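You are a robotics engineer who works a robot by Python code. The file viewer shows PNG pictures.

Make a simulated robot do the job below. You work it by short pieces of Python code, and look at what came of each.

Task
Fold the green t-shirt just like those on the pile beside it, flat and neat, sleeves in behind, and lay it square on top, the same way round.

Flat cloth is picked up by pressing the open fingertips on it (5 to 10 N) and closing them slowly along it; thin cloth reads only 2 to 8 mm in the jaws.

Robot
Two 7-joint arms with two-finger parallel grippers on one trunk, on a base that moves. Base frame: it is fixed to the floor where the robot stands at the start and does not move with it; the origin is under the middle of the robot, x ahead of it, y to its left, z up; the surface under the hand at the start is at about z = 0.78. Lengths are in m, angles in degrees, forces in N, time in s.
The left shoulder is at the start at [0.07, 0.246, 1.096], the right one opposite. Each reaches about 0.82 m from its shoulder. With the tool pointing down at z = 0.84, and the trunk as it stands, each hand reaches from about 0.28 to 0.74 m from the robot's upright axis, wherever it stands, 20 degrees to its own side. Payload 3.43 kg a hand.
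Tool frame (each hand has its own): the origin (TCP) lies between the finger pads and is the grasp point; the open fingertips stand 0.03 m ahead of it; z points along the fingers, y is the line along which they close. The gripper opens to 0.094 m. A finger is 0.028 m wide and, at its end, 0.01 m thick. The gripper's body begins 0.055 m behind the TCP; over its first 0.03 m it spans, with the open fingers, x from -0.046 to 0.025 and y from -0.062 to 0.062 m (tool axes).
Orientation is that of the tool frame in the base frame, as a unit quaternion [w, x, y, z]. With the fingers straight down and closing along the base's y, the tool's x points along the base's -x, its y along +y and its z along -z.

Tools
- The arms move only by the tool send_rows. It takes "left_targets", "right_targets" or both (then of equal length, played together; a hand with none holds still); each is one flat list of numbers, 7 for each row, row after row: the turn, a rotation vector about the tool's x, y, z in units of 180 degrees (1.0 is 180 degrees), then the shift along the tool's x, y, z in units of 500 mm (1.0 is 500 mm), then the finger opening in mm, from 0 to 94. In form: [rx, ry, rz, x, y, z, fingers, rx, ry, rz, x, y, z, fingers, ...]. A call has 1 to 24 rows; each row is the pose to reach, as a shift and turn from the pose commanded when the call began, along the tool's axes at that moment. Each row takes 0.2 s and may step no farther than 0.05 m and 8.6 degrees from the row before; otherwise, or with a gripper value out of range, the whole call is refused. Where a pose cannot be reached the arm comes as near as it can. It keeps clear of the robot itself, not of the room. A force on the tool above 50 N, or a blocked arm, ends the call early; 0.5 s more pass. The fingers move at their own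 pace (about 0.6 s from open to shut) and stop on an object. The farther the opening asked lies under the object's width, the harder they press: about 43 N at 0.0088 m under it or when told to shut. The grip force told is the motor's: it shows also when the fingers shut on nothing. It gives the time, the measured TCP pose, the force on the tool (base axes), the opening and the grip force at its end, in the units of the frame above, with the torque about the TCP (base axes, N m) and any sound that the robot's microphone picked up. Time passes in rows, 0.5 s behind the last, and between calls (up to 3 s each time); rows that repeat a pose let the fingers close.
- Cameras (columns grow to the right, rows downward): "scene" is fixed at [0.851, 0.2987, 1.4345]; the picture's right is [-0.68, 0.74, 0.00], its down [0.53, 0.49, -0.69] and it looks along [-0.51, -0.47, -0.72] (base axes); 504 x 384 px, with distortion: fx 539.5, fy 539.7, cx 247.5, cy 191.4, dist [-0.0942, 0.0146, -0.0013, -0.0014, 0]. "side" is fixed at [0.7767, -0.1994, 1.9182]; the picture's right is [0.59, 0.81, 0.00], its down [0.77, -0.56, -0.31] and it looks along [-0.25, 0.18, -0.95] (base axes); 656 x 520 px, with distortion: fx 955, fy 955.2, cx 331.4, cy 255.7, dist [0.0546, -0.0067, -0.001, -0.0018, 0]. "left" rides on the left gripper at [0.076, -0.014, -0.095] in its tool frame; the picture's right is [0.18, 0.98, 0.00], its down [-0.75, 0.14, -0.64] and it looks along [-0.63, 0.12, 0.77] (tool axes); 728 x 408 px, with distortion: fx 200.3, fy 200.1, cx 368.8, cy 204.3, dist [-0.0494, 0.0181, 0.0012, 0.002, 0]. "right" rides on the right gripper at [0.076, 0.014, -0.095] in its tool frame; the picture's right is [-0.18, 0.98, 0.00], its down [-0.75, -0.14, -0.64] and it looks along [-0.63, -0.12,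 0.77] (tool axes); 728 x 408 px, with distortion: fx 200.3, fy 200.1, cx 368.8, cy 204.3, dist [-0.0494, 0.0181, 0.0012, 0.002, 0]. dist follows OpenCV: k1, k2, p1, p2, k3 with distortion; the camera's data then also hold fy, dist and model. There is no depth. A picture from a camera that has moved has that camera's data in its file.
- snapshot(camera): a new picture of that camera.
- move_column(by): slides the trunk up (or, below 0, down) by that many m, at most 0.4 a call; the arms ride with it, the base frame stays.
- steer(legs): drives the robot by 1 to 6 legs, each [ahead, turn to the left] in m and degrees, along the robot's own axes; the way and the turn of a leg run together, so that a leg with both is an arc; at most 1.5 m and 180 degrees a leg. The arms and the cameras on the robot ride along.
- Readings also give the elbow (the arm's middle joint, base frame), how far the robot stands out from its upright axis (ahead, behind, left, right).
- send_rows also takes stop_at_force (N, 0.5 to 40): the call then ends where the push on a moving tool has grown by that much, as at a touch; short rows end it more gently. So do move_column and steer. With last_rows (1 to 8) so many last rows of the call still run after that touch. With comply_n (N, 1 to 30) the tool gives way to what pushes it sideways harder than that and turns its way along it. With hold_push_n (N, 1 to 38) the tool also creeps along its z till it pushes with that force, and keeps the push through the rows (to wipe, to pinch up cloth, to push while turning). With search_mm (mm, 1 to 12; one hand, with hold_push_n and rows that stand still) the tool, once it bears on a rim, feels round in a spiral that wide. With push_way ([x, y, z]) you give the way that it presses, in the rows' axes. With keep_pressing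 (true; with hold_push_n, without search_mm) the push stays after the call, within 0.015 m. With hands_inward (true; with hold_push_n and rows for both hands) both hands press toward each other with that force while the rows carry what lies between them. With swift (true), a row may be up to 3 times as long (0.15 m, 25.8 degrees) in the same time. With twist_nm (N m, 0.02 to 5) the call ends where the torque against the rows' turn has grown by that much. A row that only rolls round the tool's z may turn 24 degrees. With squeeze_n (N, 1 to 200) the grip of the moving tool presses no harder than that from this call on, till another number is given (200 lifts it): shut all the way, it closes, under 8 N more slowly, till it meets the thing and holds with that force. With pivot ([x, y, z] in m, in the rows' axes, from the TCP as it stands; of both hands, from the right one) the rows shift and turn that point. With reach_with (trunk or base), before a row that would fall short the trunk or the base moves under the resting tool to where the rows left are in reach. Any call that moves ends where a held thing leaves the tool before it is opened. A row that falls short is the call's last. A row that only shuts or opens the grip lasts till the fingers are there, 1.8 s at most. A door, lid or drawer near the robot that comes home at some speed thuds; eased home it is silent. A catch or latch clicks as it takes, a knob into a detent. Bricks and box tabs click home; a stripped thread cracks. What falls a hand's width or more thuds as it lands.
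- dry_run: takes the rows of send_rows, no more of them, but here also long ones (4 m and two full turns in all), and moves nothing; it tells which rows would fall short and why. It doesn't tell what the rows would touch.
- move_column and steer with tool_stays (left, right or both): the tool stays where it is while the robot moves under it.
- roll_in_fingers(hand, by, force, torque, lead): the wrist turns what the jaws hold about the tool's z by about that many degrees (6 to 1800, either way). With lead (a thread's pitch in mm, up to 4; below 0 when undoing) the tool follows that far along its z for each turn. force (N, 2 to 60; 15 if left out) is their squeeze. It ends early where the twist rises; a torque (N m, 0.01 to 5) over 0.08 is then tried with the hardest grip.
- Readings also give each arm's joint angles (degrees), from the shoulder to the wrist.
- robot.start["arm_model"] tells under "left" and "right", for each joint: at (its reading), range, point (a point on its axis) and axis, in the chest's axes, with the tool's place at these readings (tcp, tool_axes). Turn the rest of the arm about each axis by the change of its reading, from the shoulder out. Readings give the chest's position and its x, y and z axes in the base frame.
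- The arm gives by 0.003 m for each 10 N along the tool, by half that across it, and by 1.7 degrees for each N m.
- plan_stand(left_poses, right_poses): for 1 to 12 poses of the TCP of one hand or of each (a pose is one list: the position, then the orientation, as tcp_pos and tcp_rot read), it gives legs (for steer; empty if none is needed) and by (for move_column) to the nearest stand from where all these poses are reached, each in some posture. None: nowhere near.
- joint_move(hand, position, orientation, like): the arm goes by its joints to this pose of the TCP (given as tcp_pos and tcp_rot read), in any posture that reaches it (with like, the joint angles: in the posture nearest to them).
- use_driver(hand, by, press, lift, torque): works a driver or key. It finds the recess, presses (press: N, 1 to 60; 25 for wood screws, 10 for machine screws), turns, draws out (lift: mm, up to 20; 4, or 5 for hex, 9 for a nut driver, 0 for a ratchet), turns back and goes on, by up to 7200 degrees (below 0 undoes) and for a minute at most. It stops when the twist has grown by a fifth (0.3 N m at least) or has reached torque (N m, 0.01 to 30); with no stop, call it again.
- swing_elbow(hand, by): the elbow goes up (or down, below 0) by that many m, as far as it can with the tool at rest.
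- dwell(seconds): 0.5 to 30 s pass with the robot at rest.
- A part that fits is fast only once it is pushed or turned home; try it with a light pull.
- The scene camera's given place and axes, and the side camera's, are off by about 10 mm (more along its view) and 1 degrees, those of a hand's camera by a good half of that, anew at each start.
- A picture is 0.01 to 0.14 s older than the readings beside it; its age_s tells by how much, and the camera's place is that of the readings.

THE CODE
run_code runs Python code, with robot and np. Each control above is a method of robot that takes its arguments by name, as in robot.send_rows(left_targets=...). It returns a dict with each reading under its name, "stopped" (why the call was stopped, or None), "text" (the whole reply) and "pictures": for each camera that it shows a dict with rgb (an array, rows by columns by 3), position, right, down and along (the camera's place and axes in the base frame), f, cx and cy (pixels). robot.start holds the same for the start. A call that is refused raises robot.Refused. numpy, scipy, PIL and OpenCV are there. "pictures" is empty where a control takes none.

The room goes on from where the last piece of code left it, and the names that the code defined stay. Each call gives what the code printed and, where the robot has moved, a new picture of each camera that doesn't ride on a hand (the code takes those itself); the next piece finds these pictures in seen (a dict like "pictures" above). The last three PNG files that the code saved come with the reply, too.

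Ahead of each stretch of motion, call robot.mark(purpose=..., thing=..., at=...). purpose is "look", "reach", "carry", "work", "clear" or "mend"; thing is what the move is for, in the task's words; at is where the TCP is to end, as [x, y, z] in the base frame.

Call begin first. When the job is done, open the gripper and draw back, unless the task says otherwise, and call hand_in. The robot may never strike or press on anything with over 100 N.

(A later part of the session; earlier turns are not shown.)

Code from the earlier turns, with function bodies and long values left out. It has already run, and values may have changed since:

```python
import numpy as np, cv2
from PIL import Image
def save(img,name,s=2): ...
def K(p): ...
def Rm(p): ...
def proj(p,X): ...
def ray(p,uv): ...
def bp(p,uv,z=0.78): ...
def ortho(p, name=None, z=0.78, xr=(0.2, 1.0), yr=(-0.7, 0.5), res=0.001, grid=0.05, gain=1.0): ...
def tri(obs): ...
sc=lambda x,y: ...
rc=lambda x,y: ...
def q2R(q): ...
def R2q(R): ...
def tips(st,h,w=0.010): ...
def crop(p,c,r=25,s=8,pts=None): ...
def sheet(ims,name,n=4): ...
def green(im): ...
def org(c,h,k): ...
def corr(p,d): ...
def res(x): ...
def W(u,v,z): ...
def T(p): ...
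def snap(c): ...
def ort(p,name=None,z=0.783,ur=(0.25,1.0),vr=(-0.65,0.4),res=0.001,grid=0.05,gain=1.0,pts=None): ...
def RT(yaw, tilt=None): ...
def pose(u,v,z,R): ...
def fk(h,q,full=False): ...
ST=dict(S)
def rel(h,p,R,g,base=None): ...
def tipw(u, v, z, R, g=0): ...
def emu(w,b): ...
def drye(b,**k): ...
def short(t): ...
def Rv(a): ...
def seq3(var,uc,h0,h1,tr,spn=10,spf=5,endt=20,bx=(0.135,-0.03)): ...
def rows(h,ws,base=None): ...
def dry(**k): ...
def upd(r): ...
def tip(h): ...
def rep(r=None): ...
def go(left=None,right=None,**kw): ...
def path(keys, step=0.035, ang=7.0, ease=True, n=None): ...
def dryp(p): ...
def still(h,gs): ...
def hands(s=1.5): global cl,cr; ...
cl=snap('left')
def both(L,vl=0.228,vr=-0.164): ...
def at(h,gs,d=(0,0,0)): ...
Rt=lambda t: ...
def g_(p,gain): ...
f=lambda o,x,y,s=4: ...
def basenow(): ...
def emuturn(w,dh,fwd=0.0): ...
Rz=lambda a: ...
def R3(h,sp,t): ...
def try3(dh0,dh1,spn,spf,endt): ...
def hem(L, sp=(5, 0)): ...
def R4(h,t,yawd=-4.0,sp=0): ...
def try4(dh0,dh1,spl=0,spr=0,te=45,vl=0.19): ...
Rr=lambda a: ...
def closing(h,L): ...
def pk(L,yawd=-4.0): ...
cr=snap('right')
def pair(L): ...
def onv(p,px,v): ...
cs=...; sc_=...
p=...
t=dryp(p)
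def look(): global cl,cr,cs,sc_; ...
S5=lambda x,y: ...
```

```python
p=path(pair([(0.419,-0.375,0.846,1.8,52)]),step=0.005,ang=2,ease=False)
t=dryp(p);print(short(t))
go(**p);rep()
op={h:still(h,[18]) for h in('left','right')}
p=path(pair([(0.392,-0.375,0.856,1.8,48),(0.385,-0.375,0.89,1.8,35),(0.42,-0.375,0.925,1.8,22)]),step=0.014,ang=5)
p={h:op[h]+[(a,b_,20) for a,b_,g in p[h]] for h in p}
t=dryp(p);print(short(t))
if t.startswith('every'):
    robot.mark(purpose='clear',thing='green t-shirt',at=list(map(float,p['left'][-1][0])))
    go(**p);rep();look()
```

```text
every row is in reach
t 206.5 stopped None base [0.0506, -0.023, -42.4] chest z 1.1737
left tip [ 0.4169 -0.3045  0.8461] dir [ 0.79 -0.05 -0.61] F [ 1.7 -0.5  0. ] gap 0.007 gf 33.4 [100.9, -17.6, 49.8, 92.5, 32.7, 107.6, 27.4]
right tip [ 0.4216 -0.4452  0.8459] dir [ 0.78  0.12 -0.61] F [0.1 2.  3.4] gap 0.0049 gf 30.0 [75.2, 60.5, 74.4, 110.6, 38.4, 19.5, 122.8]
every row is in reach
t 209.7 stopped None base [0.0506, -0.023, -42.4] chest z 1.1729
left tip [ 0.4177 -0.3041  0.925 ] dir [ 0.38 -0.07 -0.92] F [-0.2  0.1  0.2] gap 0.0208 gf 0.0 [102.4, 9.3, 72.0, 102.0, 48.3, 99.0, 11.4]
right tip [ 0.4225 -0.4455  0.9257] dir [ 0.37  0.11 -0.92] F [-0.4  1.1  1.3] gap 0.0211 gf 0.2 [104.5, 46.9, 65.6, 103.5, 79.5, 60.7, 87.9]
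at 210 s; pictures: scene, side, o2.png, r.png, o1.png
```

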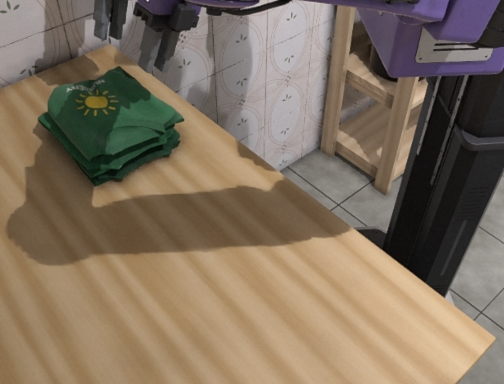

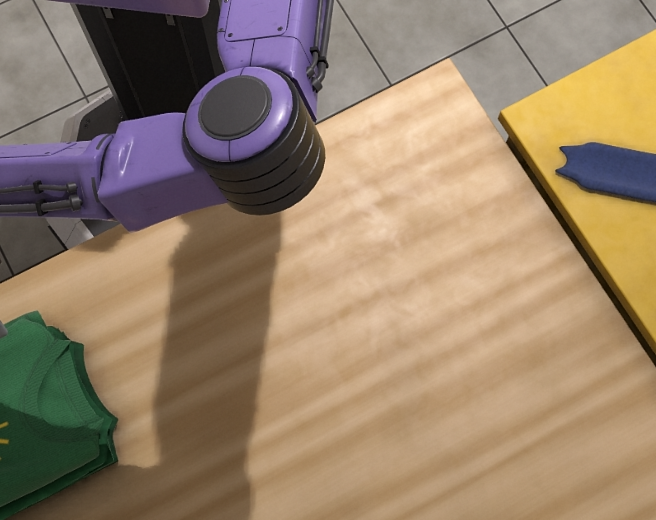

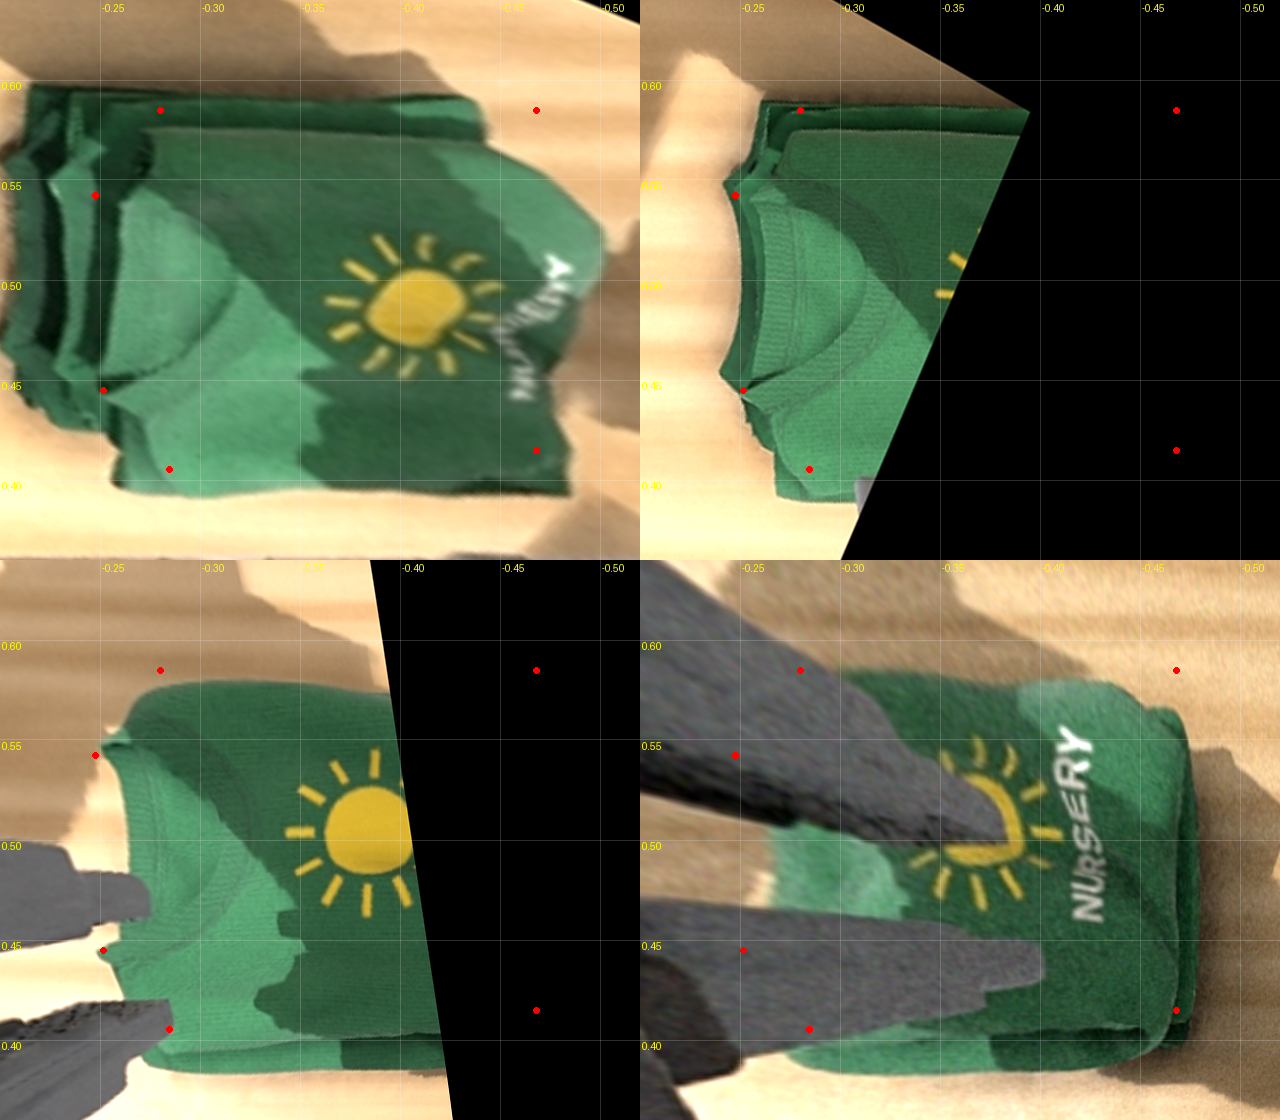

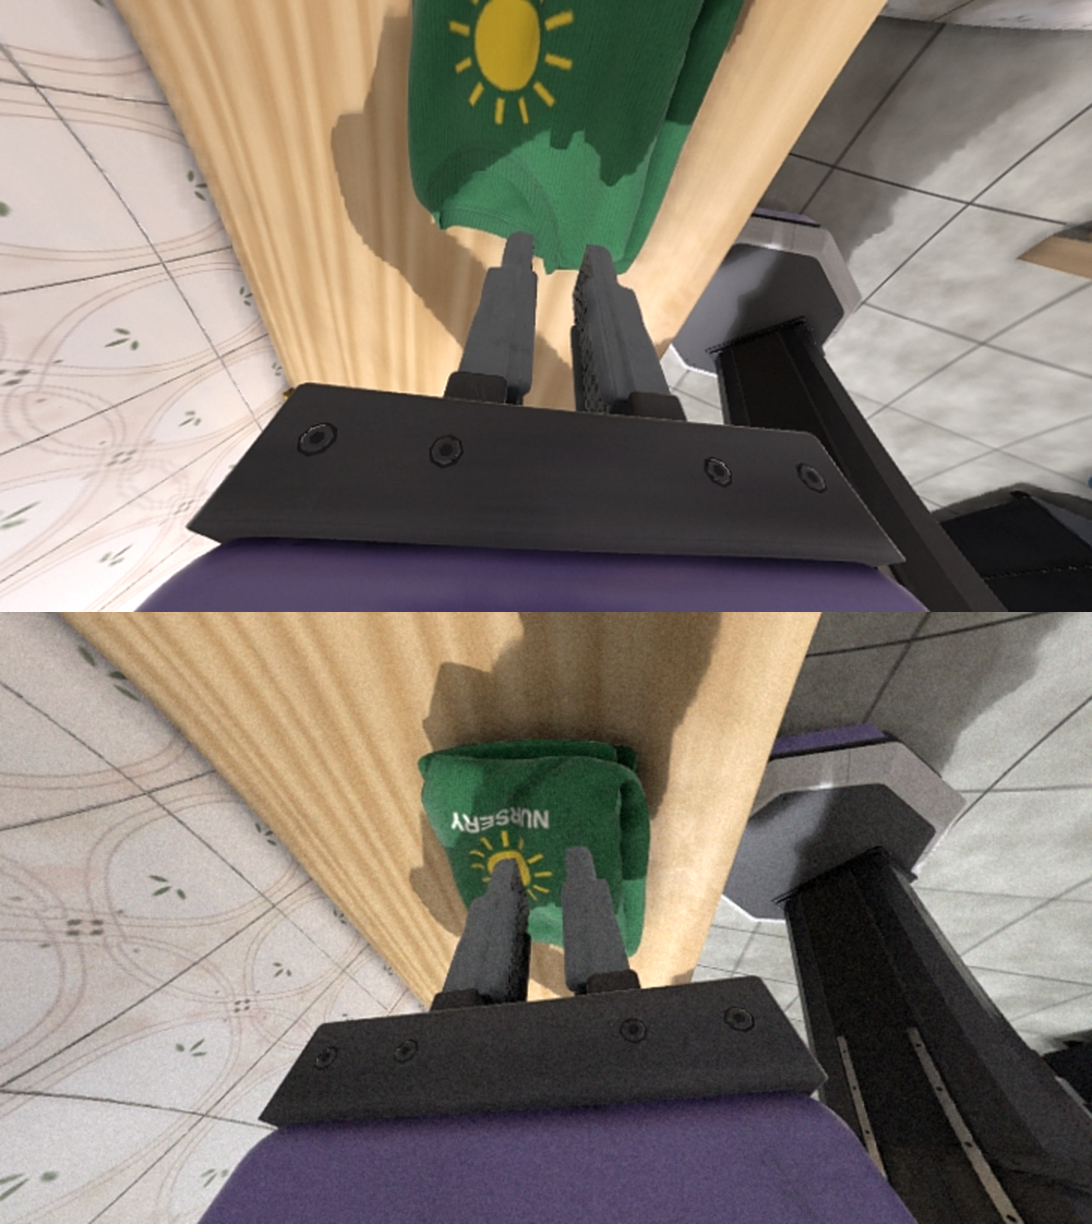

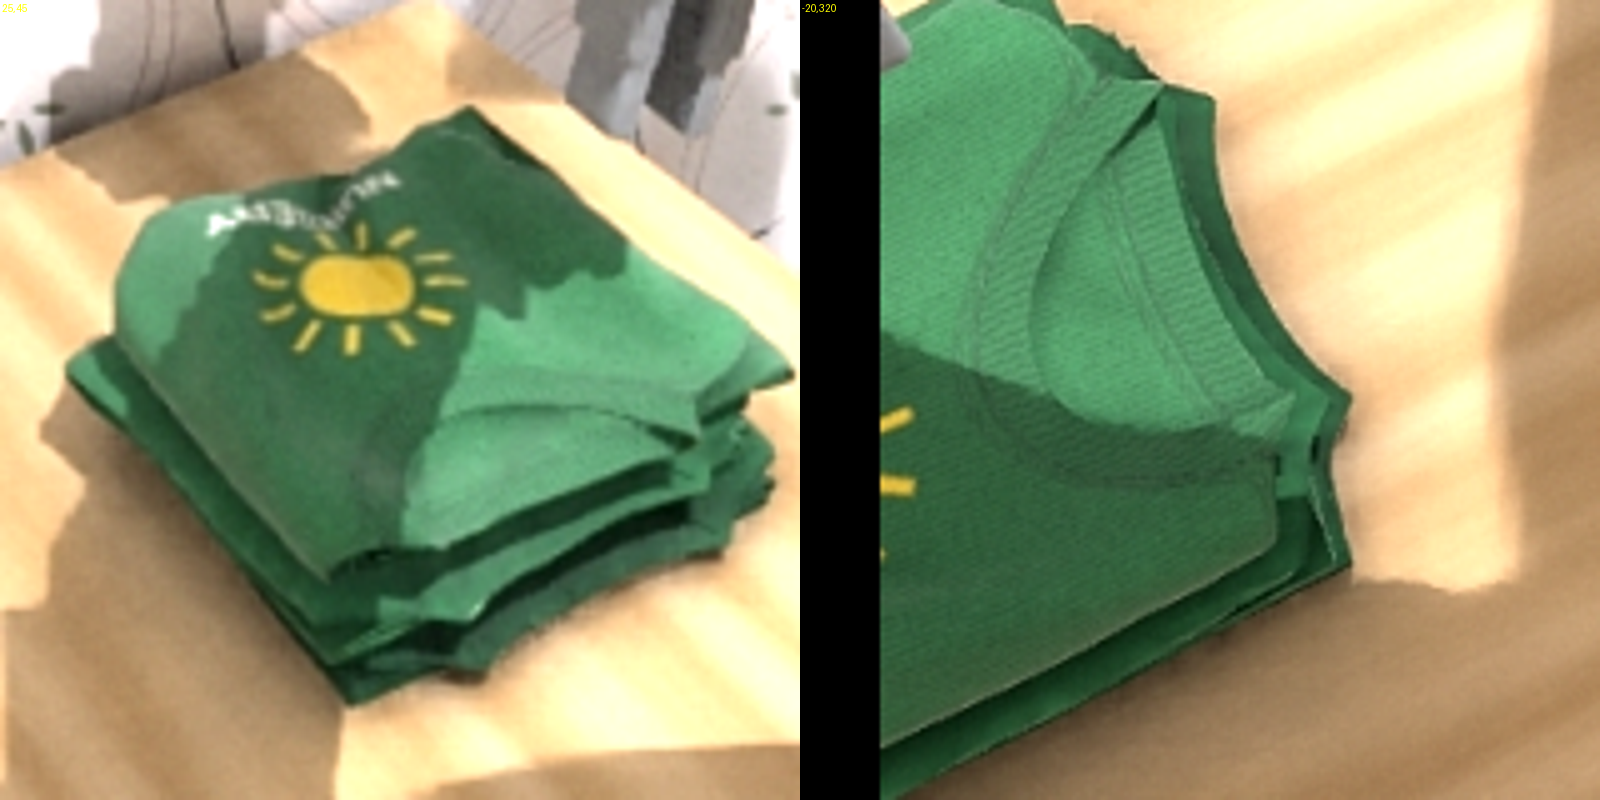

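```python
def heightmap(a,b,ur=(0.40,0.58),vr=(-0.47,-0.26),zs=np.arange(0.82,0.885,0.002),pts=None):
    Oa=[ort(a,z=z,ur=(0.36,0.64),vr=(-0.52,-0.2),res=0.001).astype(float) for z in zs];Ob=[ort(b,z=z,ur=(0.36,0.64),vr=(-0.52,-0.2),res=0.001).astype(float) for z in zs]
    ft=lambda im:(im[...,0]+5)/(im[...,1]+5)
    for u,v in pts:
        i=int((0.64-u)*1000);j=int((-0.2-v)*1000);s=[]
        for A_,B_ in zip(Oa,Ob):
            x_=ft(A_)[i-12:i+13,j-12:j+13].ravel();y_=ft(B_)[i-12:i+13,j-12:j+13].ravel();s.append(np.corrcoef(x_,y_)[0,1])
        print((u,v),round(zs[int(np.argmax(s))],3),round(max(s),2))
heightmap(sc_,cr,pts=[(0.53,-0.44),(0.50,-0.435),(0.46,-0.43),(0.525,-0.40)])
heightmap(sc_,cl,pts=[(0.495,-0.355),(0.52,-0.37),(0.47,-0.37)])
for n,obs_ in [('Y',[(sc_,S5(212,222)),(cr,(455/1.5,(822-612)/1.5))]),('N',[(sc_,S5(392,182)),(cr,(548/1.5,(820-612)/1.5))]),('sun',[(sc_,S5(357,287)),(cl,(507/1.5,43/1.5))]),
 ('colN',[(sc_,S5(697,440)),(cs,f((-20,320),1163-800,84))]),('shF',[(sc_,S5(328,578)),(cs,f((-20,320),1275-800,548))]),('hemN',[(sc_,S5(793,375)),(cl,(626/1.5,273/1.5))])]:
    X,e=tri(obs_);print(n,T(X).round(3),e)
crop(g_(cr,2.0),(355,150),r=90,s=6).save('o1.png')
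```

```text
(0.53, -0.44) 0.864 0.65
(0.5, -0.435) 0.876 0.59
(0.46, -0.43) 0.854 0.9
(0.525, -0.4) 0.856 0.62
(0.495, -0.355) 0.848 0.62
(0.52, -0.37) 0.854 0.74
(0.47, -0.37) 0.85 0.72
Y [ 0.523 -0.435  0.866] [array([0.8, 0.2]), array([-1.2, -0.4])]
N [ 0.453 -0.433  0.852] [array([ 0.5, -0. ]), array([-0.8, -0.4])]
sun [ 0.496 -0.384  0.851] [array([0.4, 0.1]), array([-0.5, -0.7])]
colN [ 0.443 -0.25   0.835] [array([ 0.2, -0.1]), array([0.1, 0.2])]
shF [ 0.574 -0.277  0.831] [array([-0.6,  0.3]), array([-0.3, -1.1])]
hemN [ 0.388 -0.27   0.824] [array([ 1.2, -0.4]), array([-1.3, -1.3])]
at 210 s; pictures: o1.png
```

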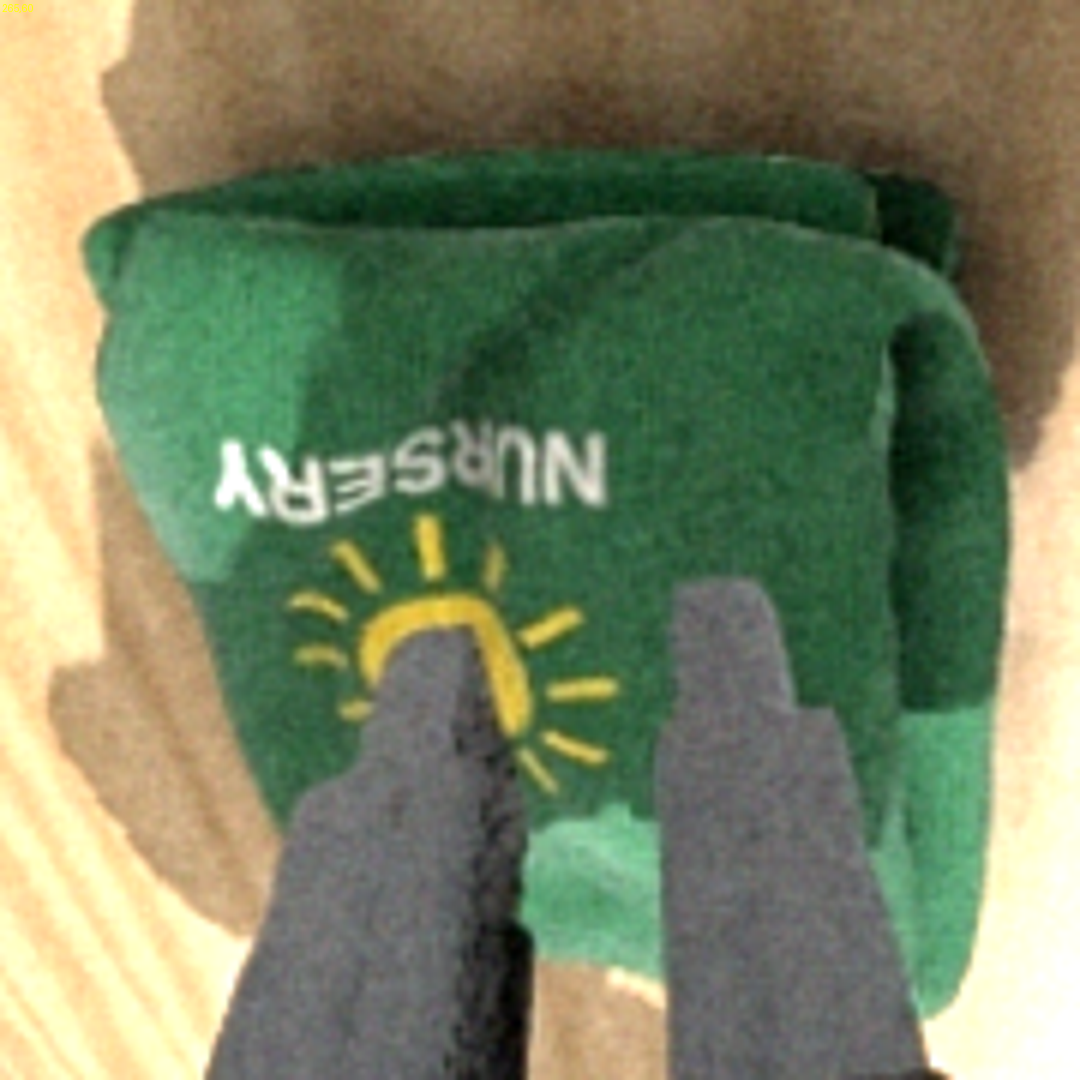

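```python
Rp=lambda h,t=8,sp=3:R4(h,t,1.5,sp)
p=path({'left':[((0.50,-0.30,0.915),Rp('left',12),12),((0.553,-0.305,0.885),Rp('left'),12),((0.555,-0.305,0.838),Rp('left'),12)],
        'right':[((0.49,-0.447,0.915),Rp('right',12),12),((0.540,-0.447,0.888),Rp('right'),12),((0.542,-0.447,0.846),Rp('right'),12)]},step=0.016)
t=dryp(p);print(len(p['left']),short(t))
if t.startswith('every'):
    robot.mark(purpose='work',thing='green t-shirt',at=list(map(float,p['right'][-1][0])))
    go(**p);rep()
    go(left=still('left',[12]*9),right=still('right',[12]*9),hold_push_n=8);rep();look()
```

```text
14 every row is in reach
t 212.9 stopped None base [0.0506, -0.023, -42.4] chest z 1.173
left tip [ 0.5555 -0.3046  0.8385] dir [ 0.14 -0.05 -0.99] F [0.3 0.  0.9] gap 0.012 gf 0.0 [88.9, 17.8, 72.0, 76.7, 60.3, 83.1, -15.4]
right tip [ 0.5419 -0.4476  0.846 ] dir [ 0.14  0.06 -0.99] F [-0.8  0.4  1.7] gap 0.012 gf 0.1 [89.8, 8.7, 65.8, 49.0, 88.7, 74.9, 67.7]
t 215.3 stopped None base [0.0506, -0.023, -42.4] chest z 1.173
left tip [ 0.5561 -0.3049  0.8315] dir [ 0.15 -0.05 -0.99] F [ 0.9 -0.3  7.6] gap 0.012 gf 0.1 [88.0, 17.4, 71.9, 75.7, 60.2, 82.3, -15.5]
right tip [ 0.5428 -0.4467  0.8377] dir [ 0.14  0.06 -0.99] F [-0.2  0.3  4.3] gap 0.012 gf 0.1 [88.6, 7.8, 65.8, 47.2, 88.8, 74.4, 67.2]
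at 215 s; pictures: scene, side, o2.png, r.png, o1.png
```

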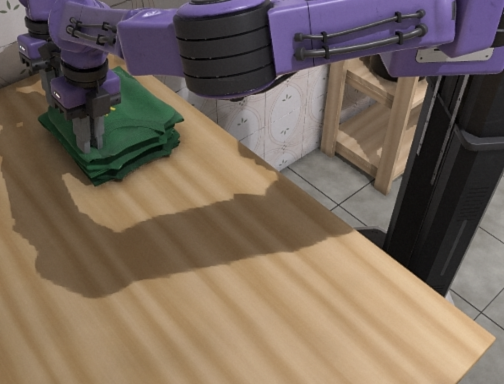

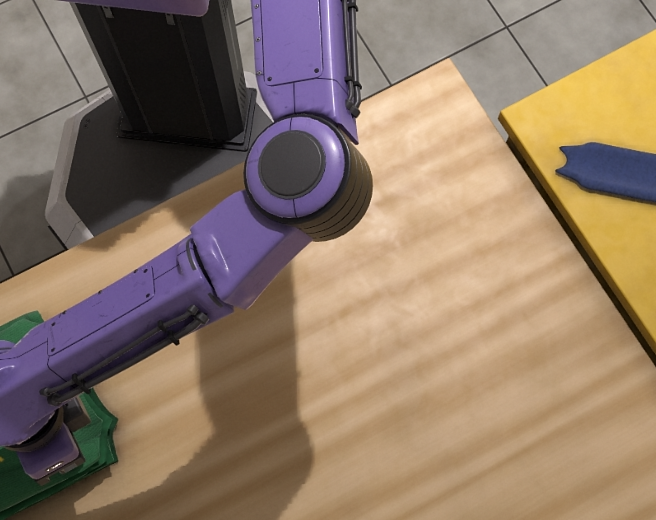

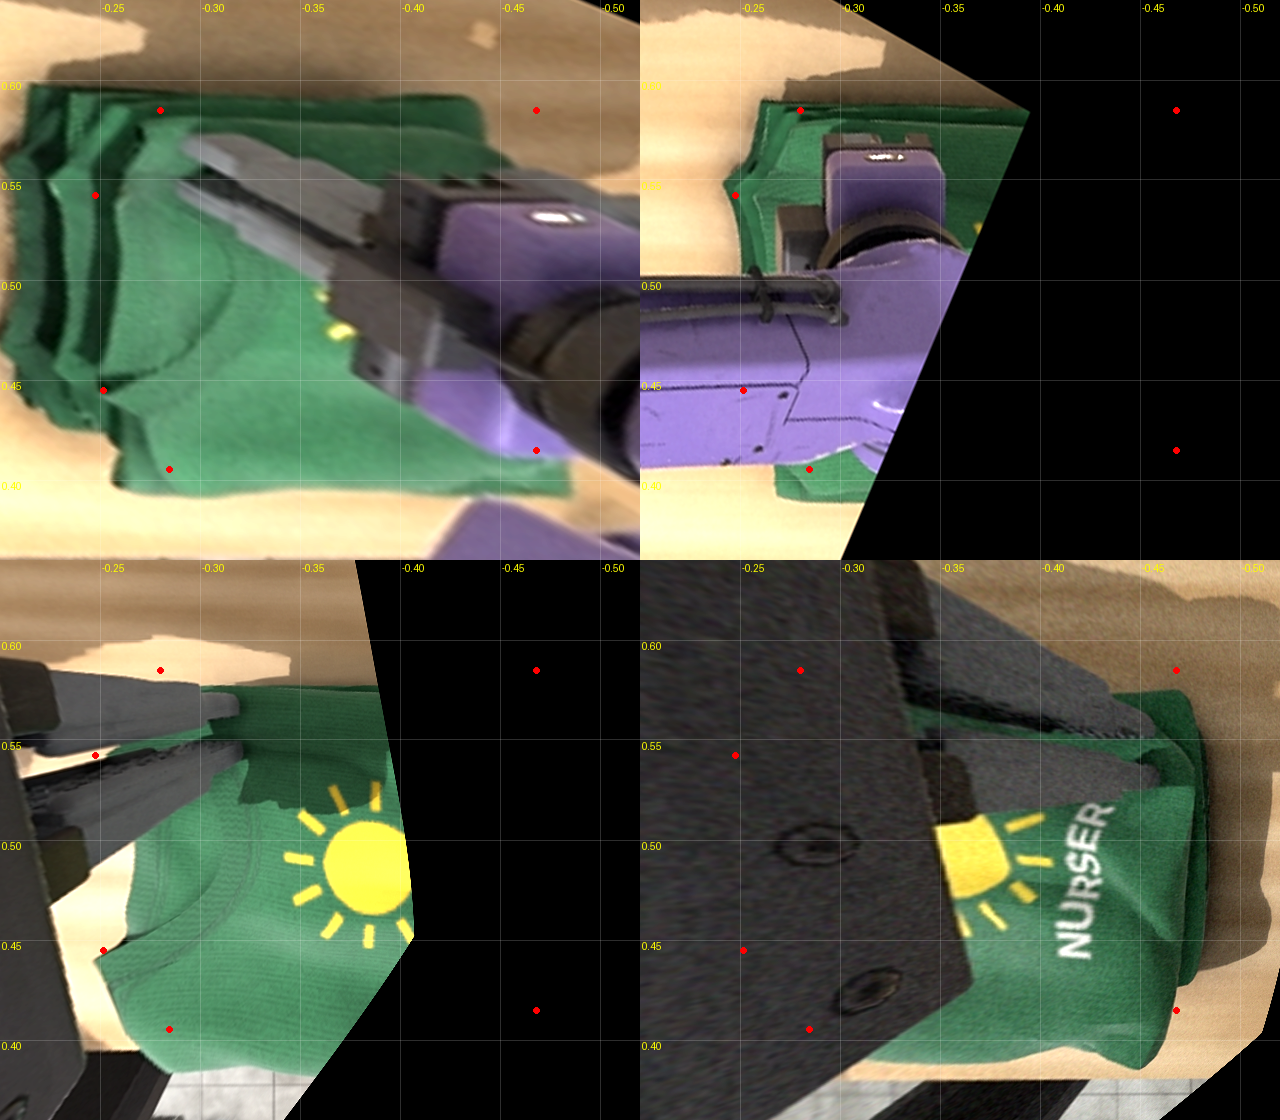

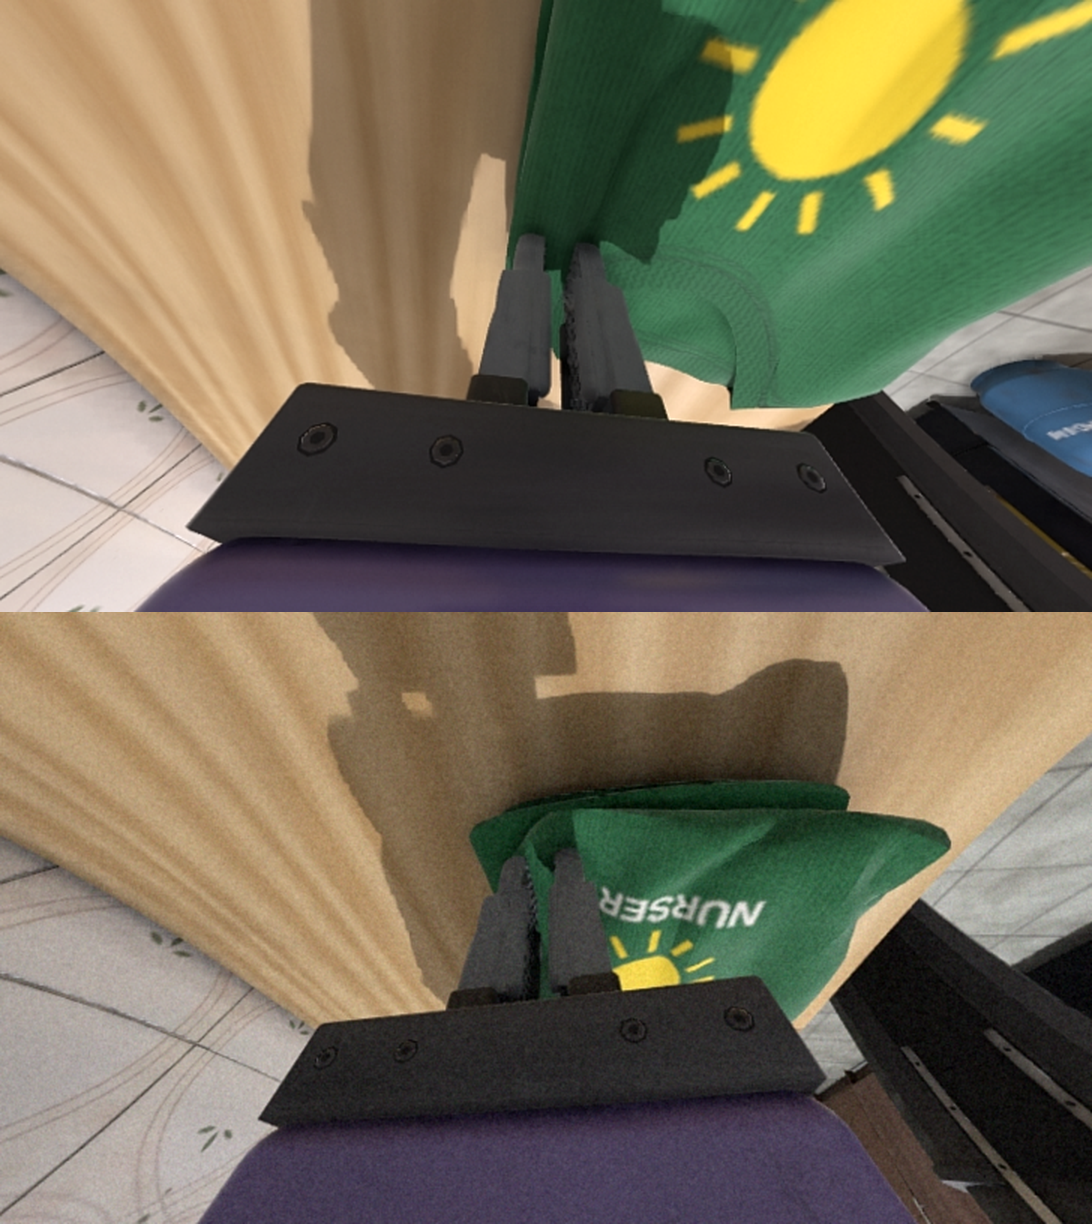

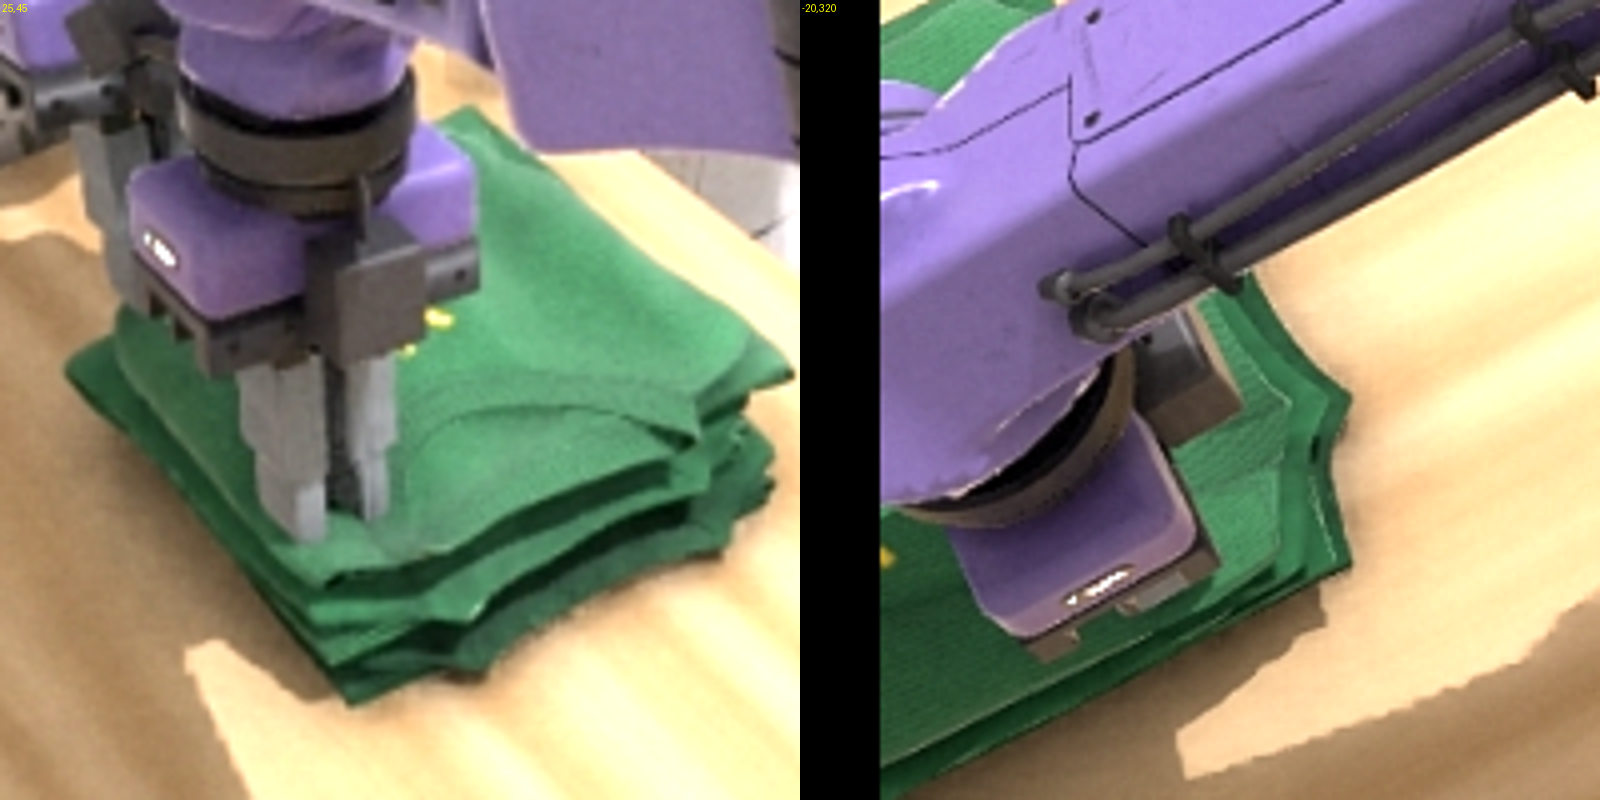

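```python
go(left=still('left',[12]*5),right=still('right',[12]*5),hold_push_n=10);rep()
p=path({'left':[((0.553,-0.305,0.86),Rp('left'),12),((0.50,-0.27,0.93),Rp('left',12),20)],
        'right':[((0.540,-0.447,0.866),Rp('right'),12),((0.47,-0.445,0.93),Rp('right',14),20)]},step=0.02)
t=dryp(p);print(len(p['left']),short(t))
robot.mark(purpose='clear',thing='green t-shirt',at=list(map(float,p['right'][-1][0])))
go(**p);rep();look()
```

```text
t 216.8 stopped None base [0.0506, -0.023, -42.4] chest z 1.173
left tip [ 0.5559 -0.3053  0.8311] dir [ 0.14 -0.05 -0.99] F [1.  0.9 9.5] gap 0.0117 gf 0.0 [87.9, 17.2, 71.9, 75.4, 60.3, 82.3, -15.6]
right tip [ 0.543  -0.4465  0.835 ] dir [ 0.14  0.06 -0.99] F [ 0.3 -0.2  7.9] gap 0.012 gf 0.0 [88.1, 7.5, 65.8, 46.4, 88.8, 74.2, 66.9]
9 every row is in reach
t 219.5 stopped None base [0.0506, -0.023, -42.4] chest z 1.1729
left tip [ 0.5013 -0.2701  0.9261] dir [ 0.21 -0.05 -0.98] F [ 0.3  0.  -0.1] gap 0.0208 gf 0.0 [101.4, 24.5, 72.4, 99.2, 58.4, 92.3, -5.6]
right tip [ 0.4713 -0.4448  0.9266] dir [ 0.24  0.06 -0.97] F [-0.3  0.5  1. ] gap 0.0211 gf 0.1 [103.8, 31.2, 65.9, 86.1, 83.3, 70.9, 83.7]
at 220 s; pictures: scene, side, o2.png, r.png, o1.png
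```

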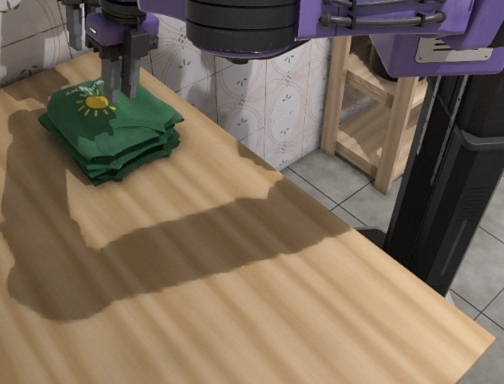

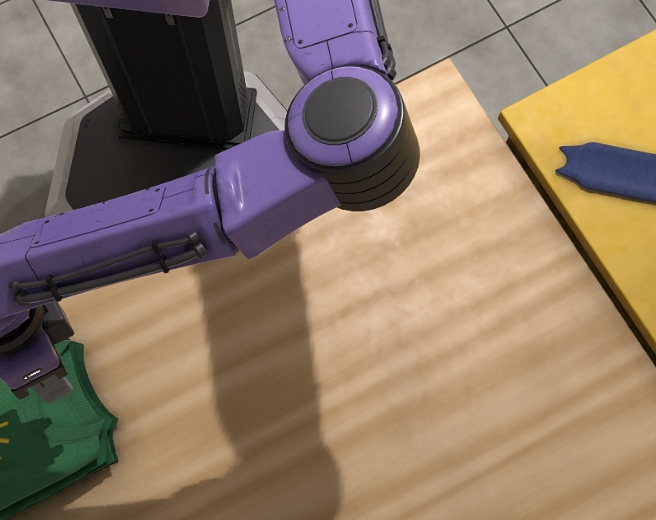

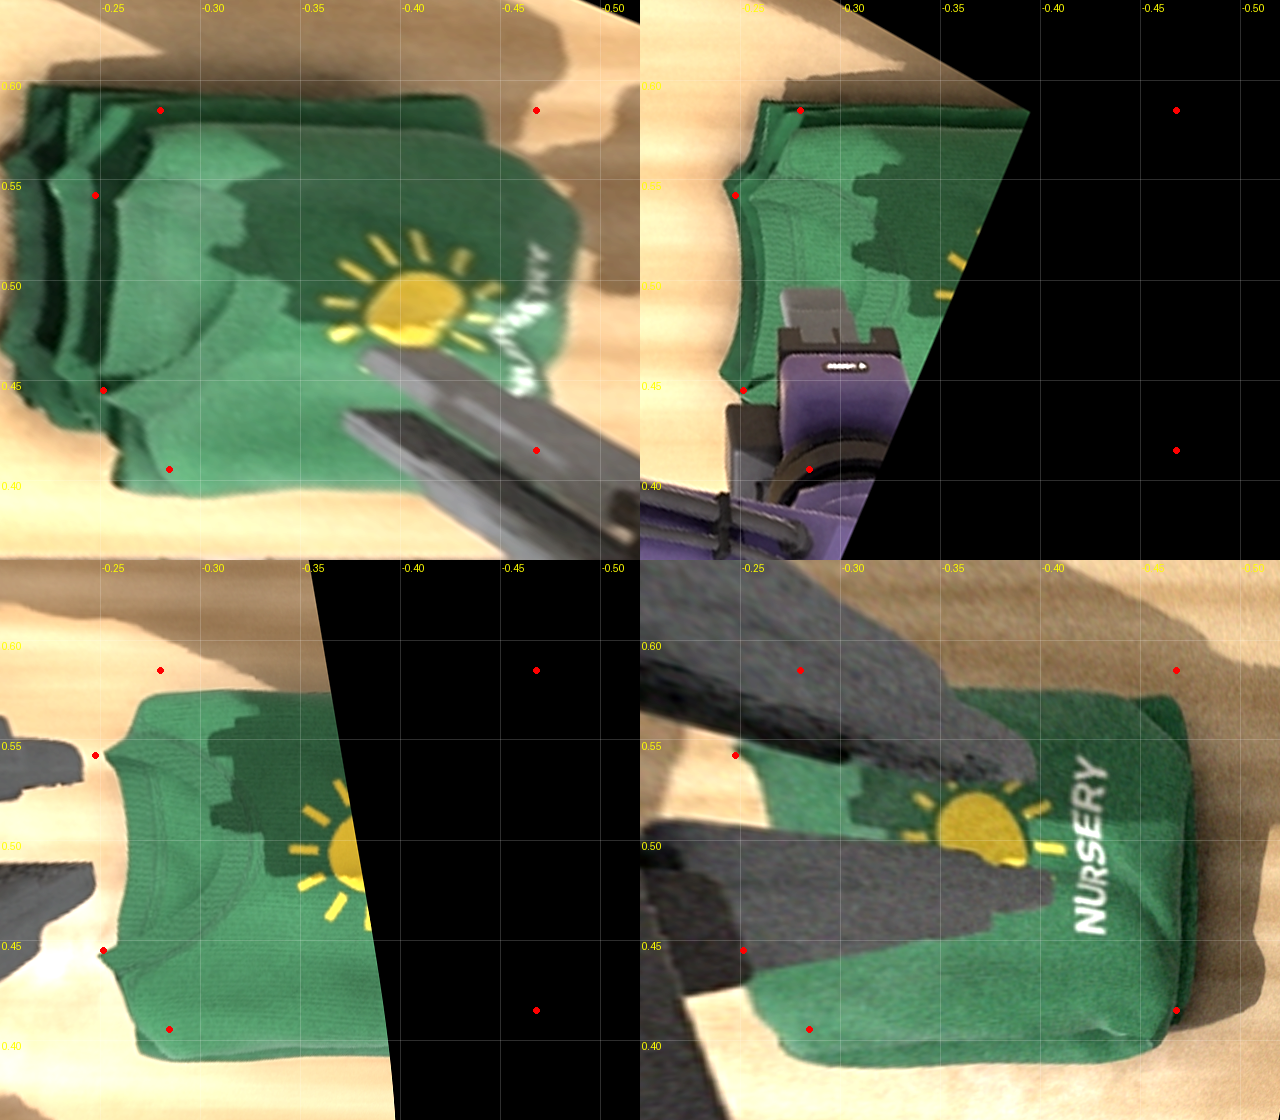

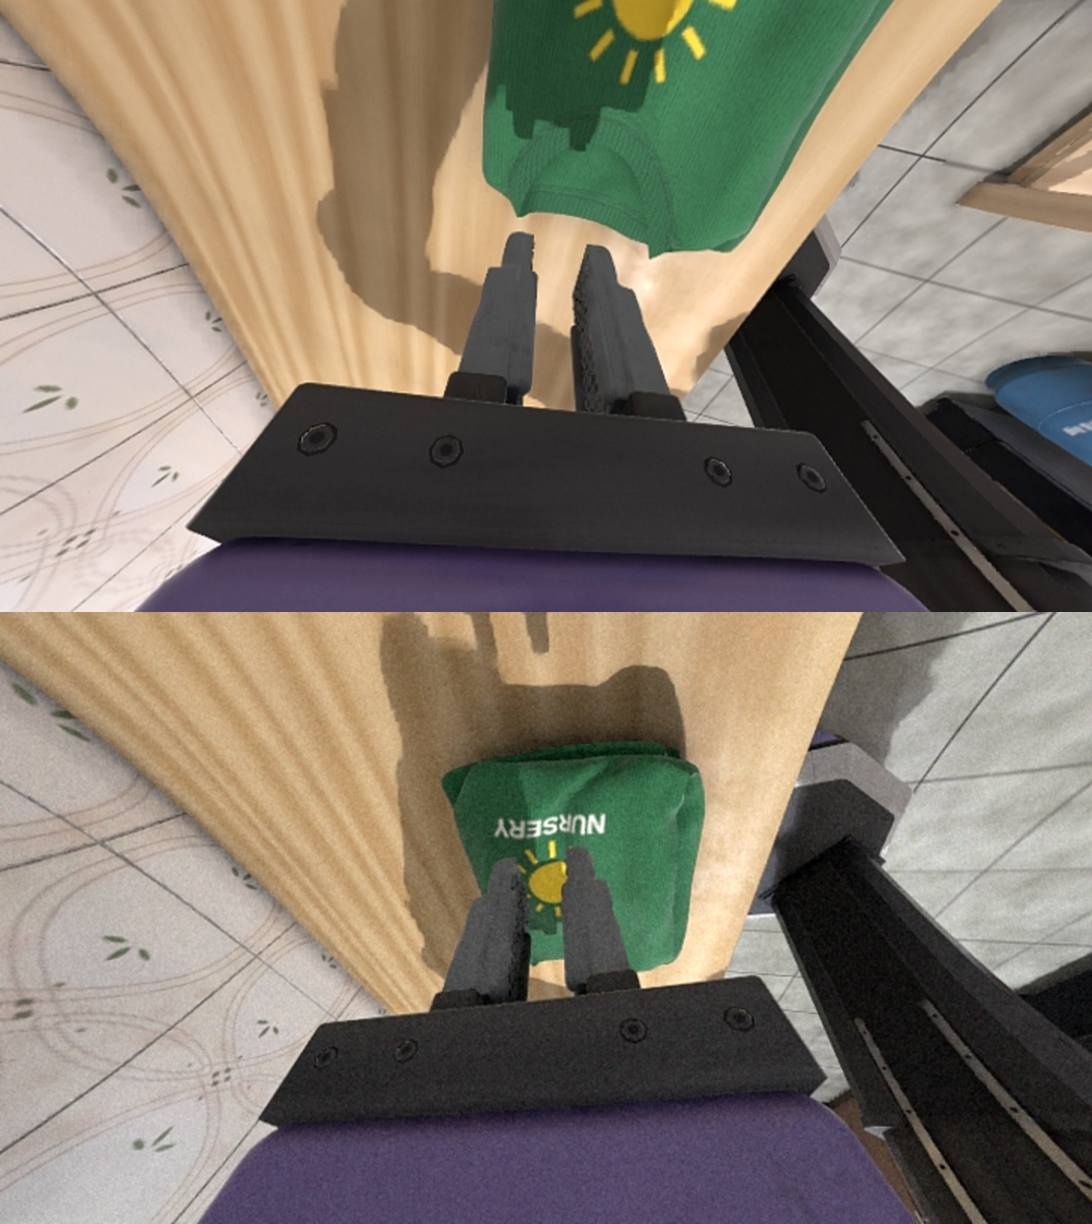

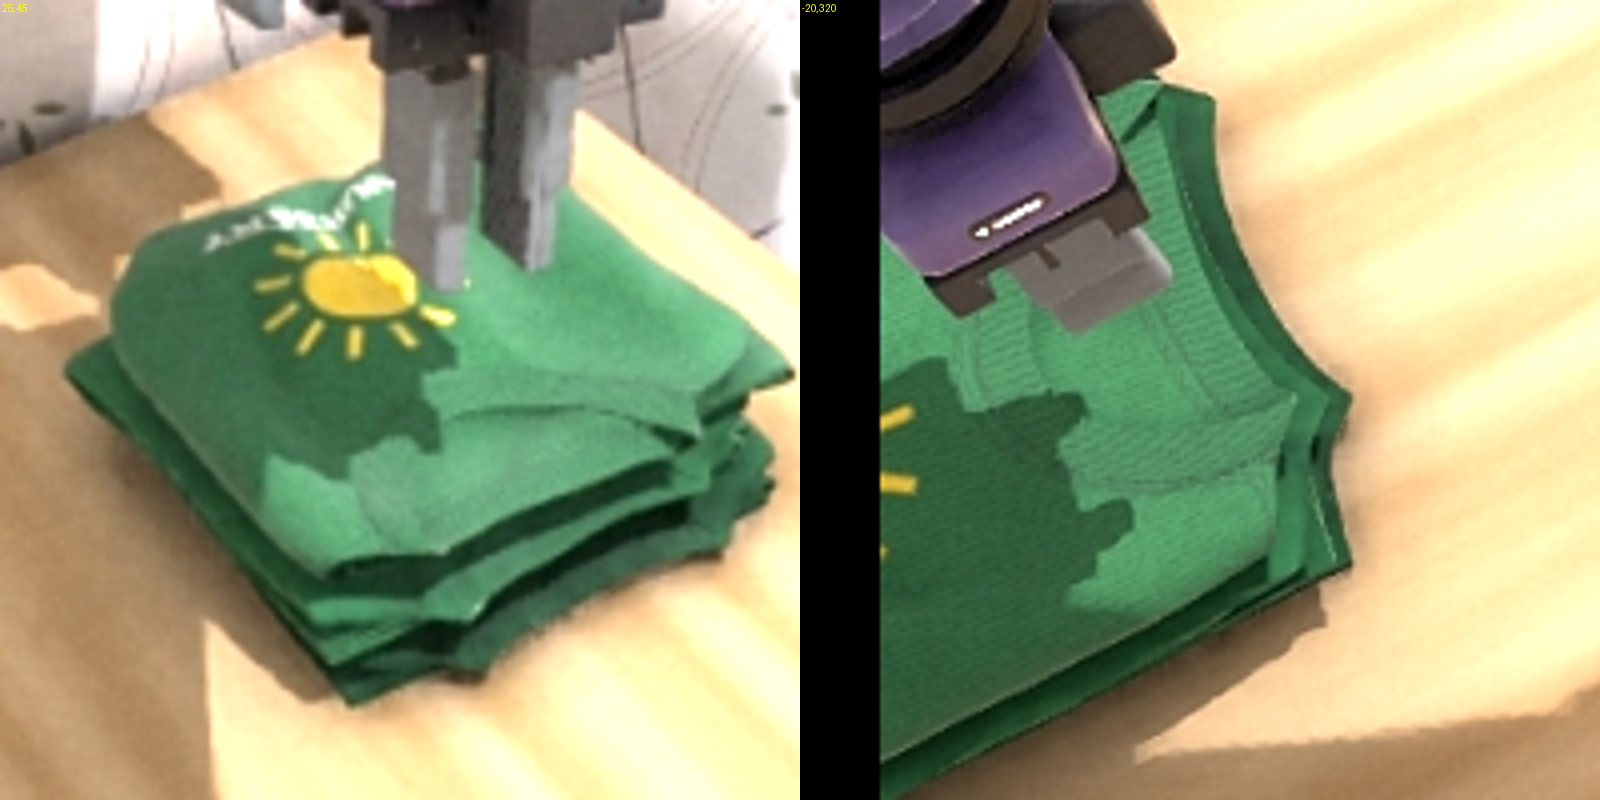

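```python
heightmap(sc_,cr,pts=[(0.53,-0.435),(0.50,-0.435),(0.48,-0.435),(0.46,-0.43)])
heightmap(sc_,cl,pts=[(0.495,-0.355),(0.52,-0.37),(0.47,-0.365)])
for n,obs_ in [('Y',[(sc_,S5(212,243)),(cr,(500/1.5,(828-612)/1.5))]),('E',[(sc_,S5(285,220)),(cr,(537/1.5,(828-612)/1.5))]),('N',[(sc_,S5(385,184)),(cr,(600/1.5,(824-612)/1.5))]),('sun',[(sc_,S5(360,287)),(cr,(550/1.5,(883-612)/1.5))])]:
    X,e=tri(obs_);print(n,T(X).round(3),e)
crop(g_(cr,1.6),(380,160),r=100,s=6).save('o1.png')
```

```text
(0.53, -0.435) 0.858 0.78
(0.5, -0.435) 0.868 0.72
(0.48, -0.435) 0.83 0.61
(0.46, -0.43) 0.826 0.61
(0.495, -0.355) 0.848 0.67
(0.52, -0.37) 0.852 0.45
(0.47, -0.365) 0.85 0.54
Y [ 0.525 -0.436  0.857] [array([0.6, 0. ]), array([-0.8, -0.2])]
E [ 0.497 -0.434  0.856] [array([ 0.2, -0. ]), array([-0.2, -0. ])]
N [ 0.455 -0.433  0.852] [array([ 0.6, -0.1]), array([-1. , -0.3])]
sun [ 0.496 -0.383  0.852] [array([-0.4,  0.1]), array([0.7, 0.2])]
at 220 s; pictures: o1.png
```

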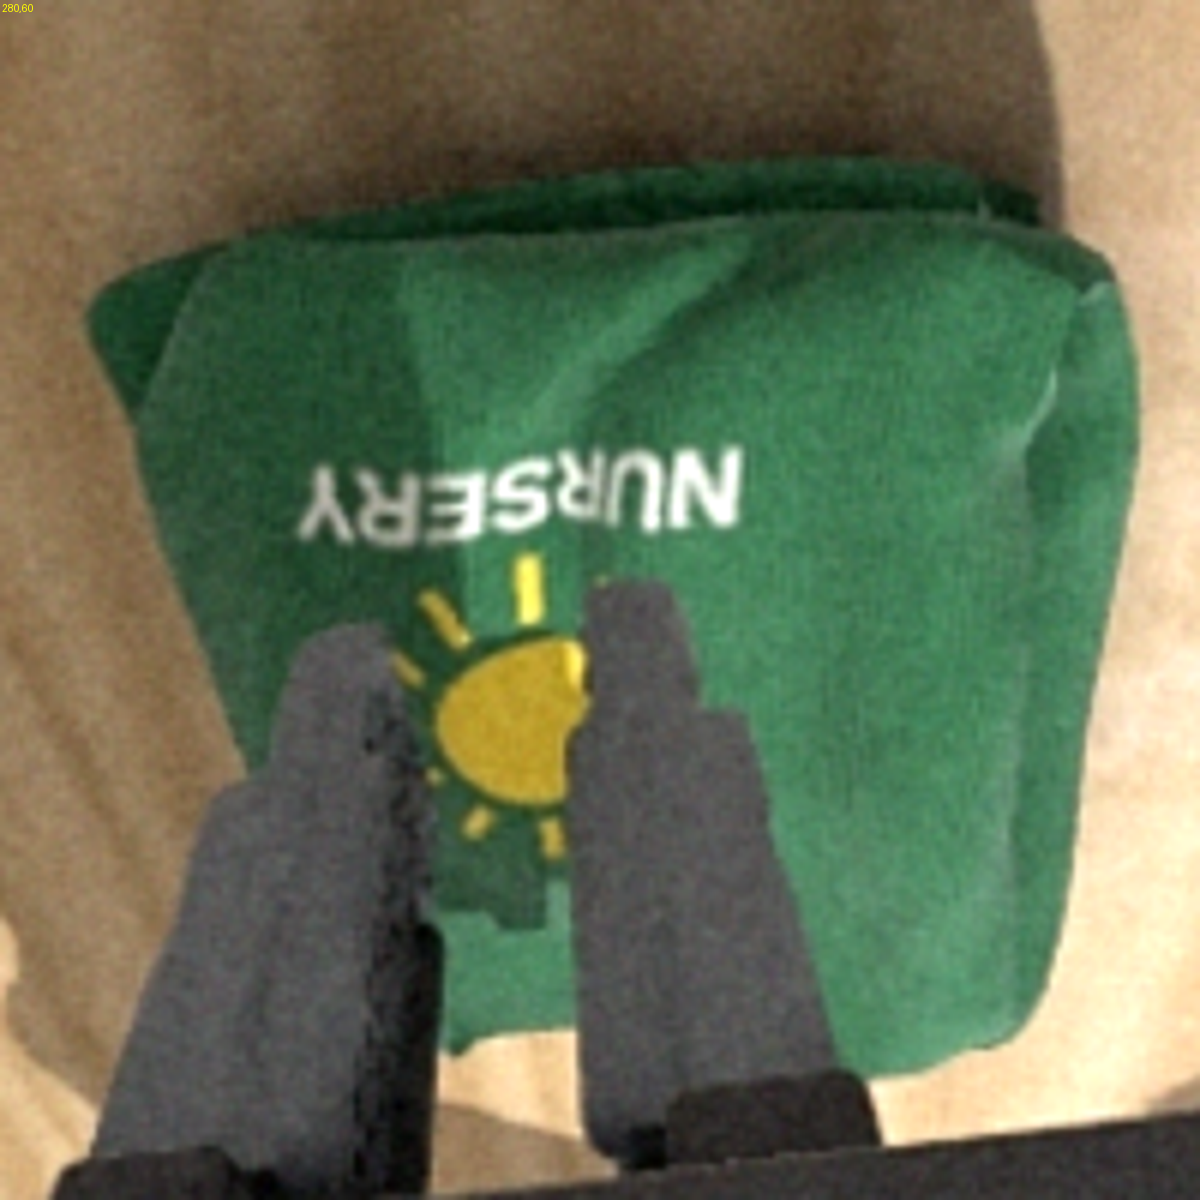

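```python
look()
print(rep())
```

```text
t 219.5 stopped None base [0.0506, -0.023, -42.4] chest z 1.1729
left tip [ 0.5013 -0.2701  0.9261] dir [ 0.21 -0.05 -0.98] F [ 0.3  0.  -0.1] gap 0.0208 gf 0.0 [101.4, 24.5, 72.4, 99.2, 58.4, 92.3, -5.6]
right tip [ 0.4713 -0.4448  0.9266] dir [ 0.24  0.06 -0.97] F [-0.3  0.5  1. ] gap 0.0211 gf 0.1 [103.8, 31.2, 65.9, 86.1, 83.3, 70.9, 83.7]
None
at 220 s; pictures: o2.png, r.png, o1.png
```

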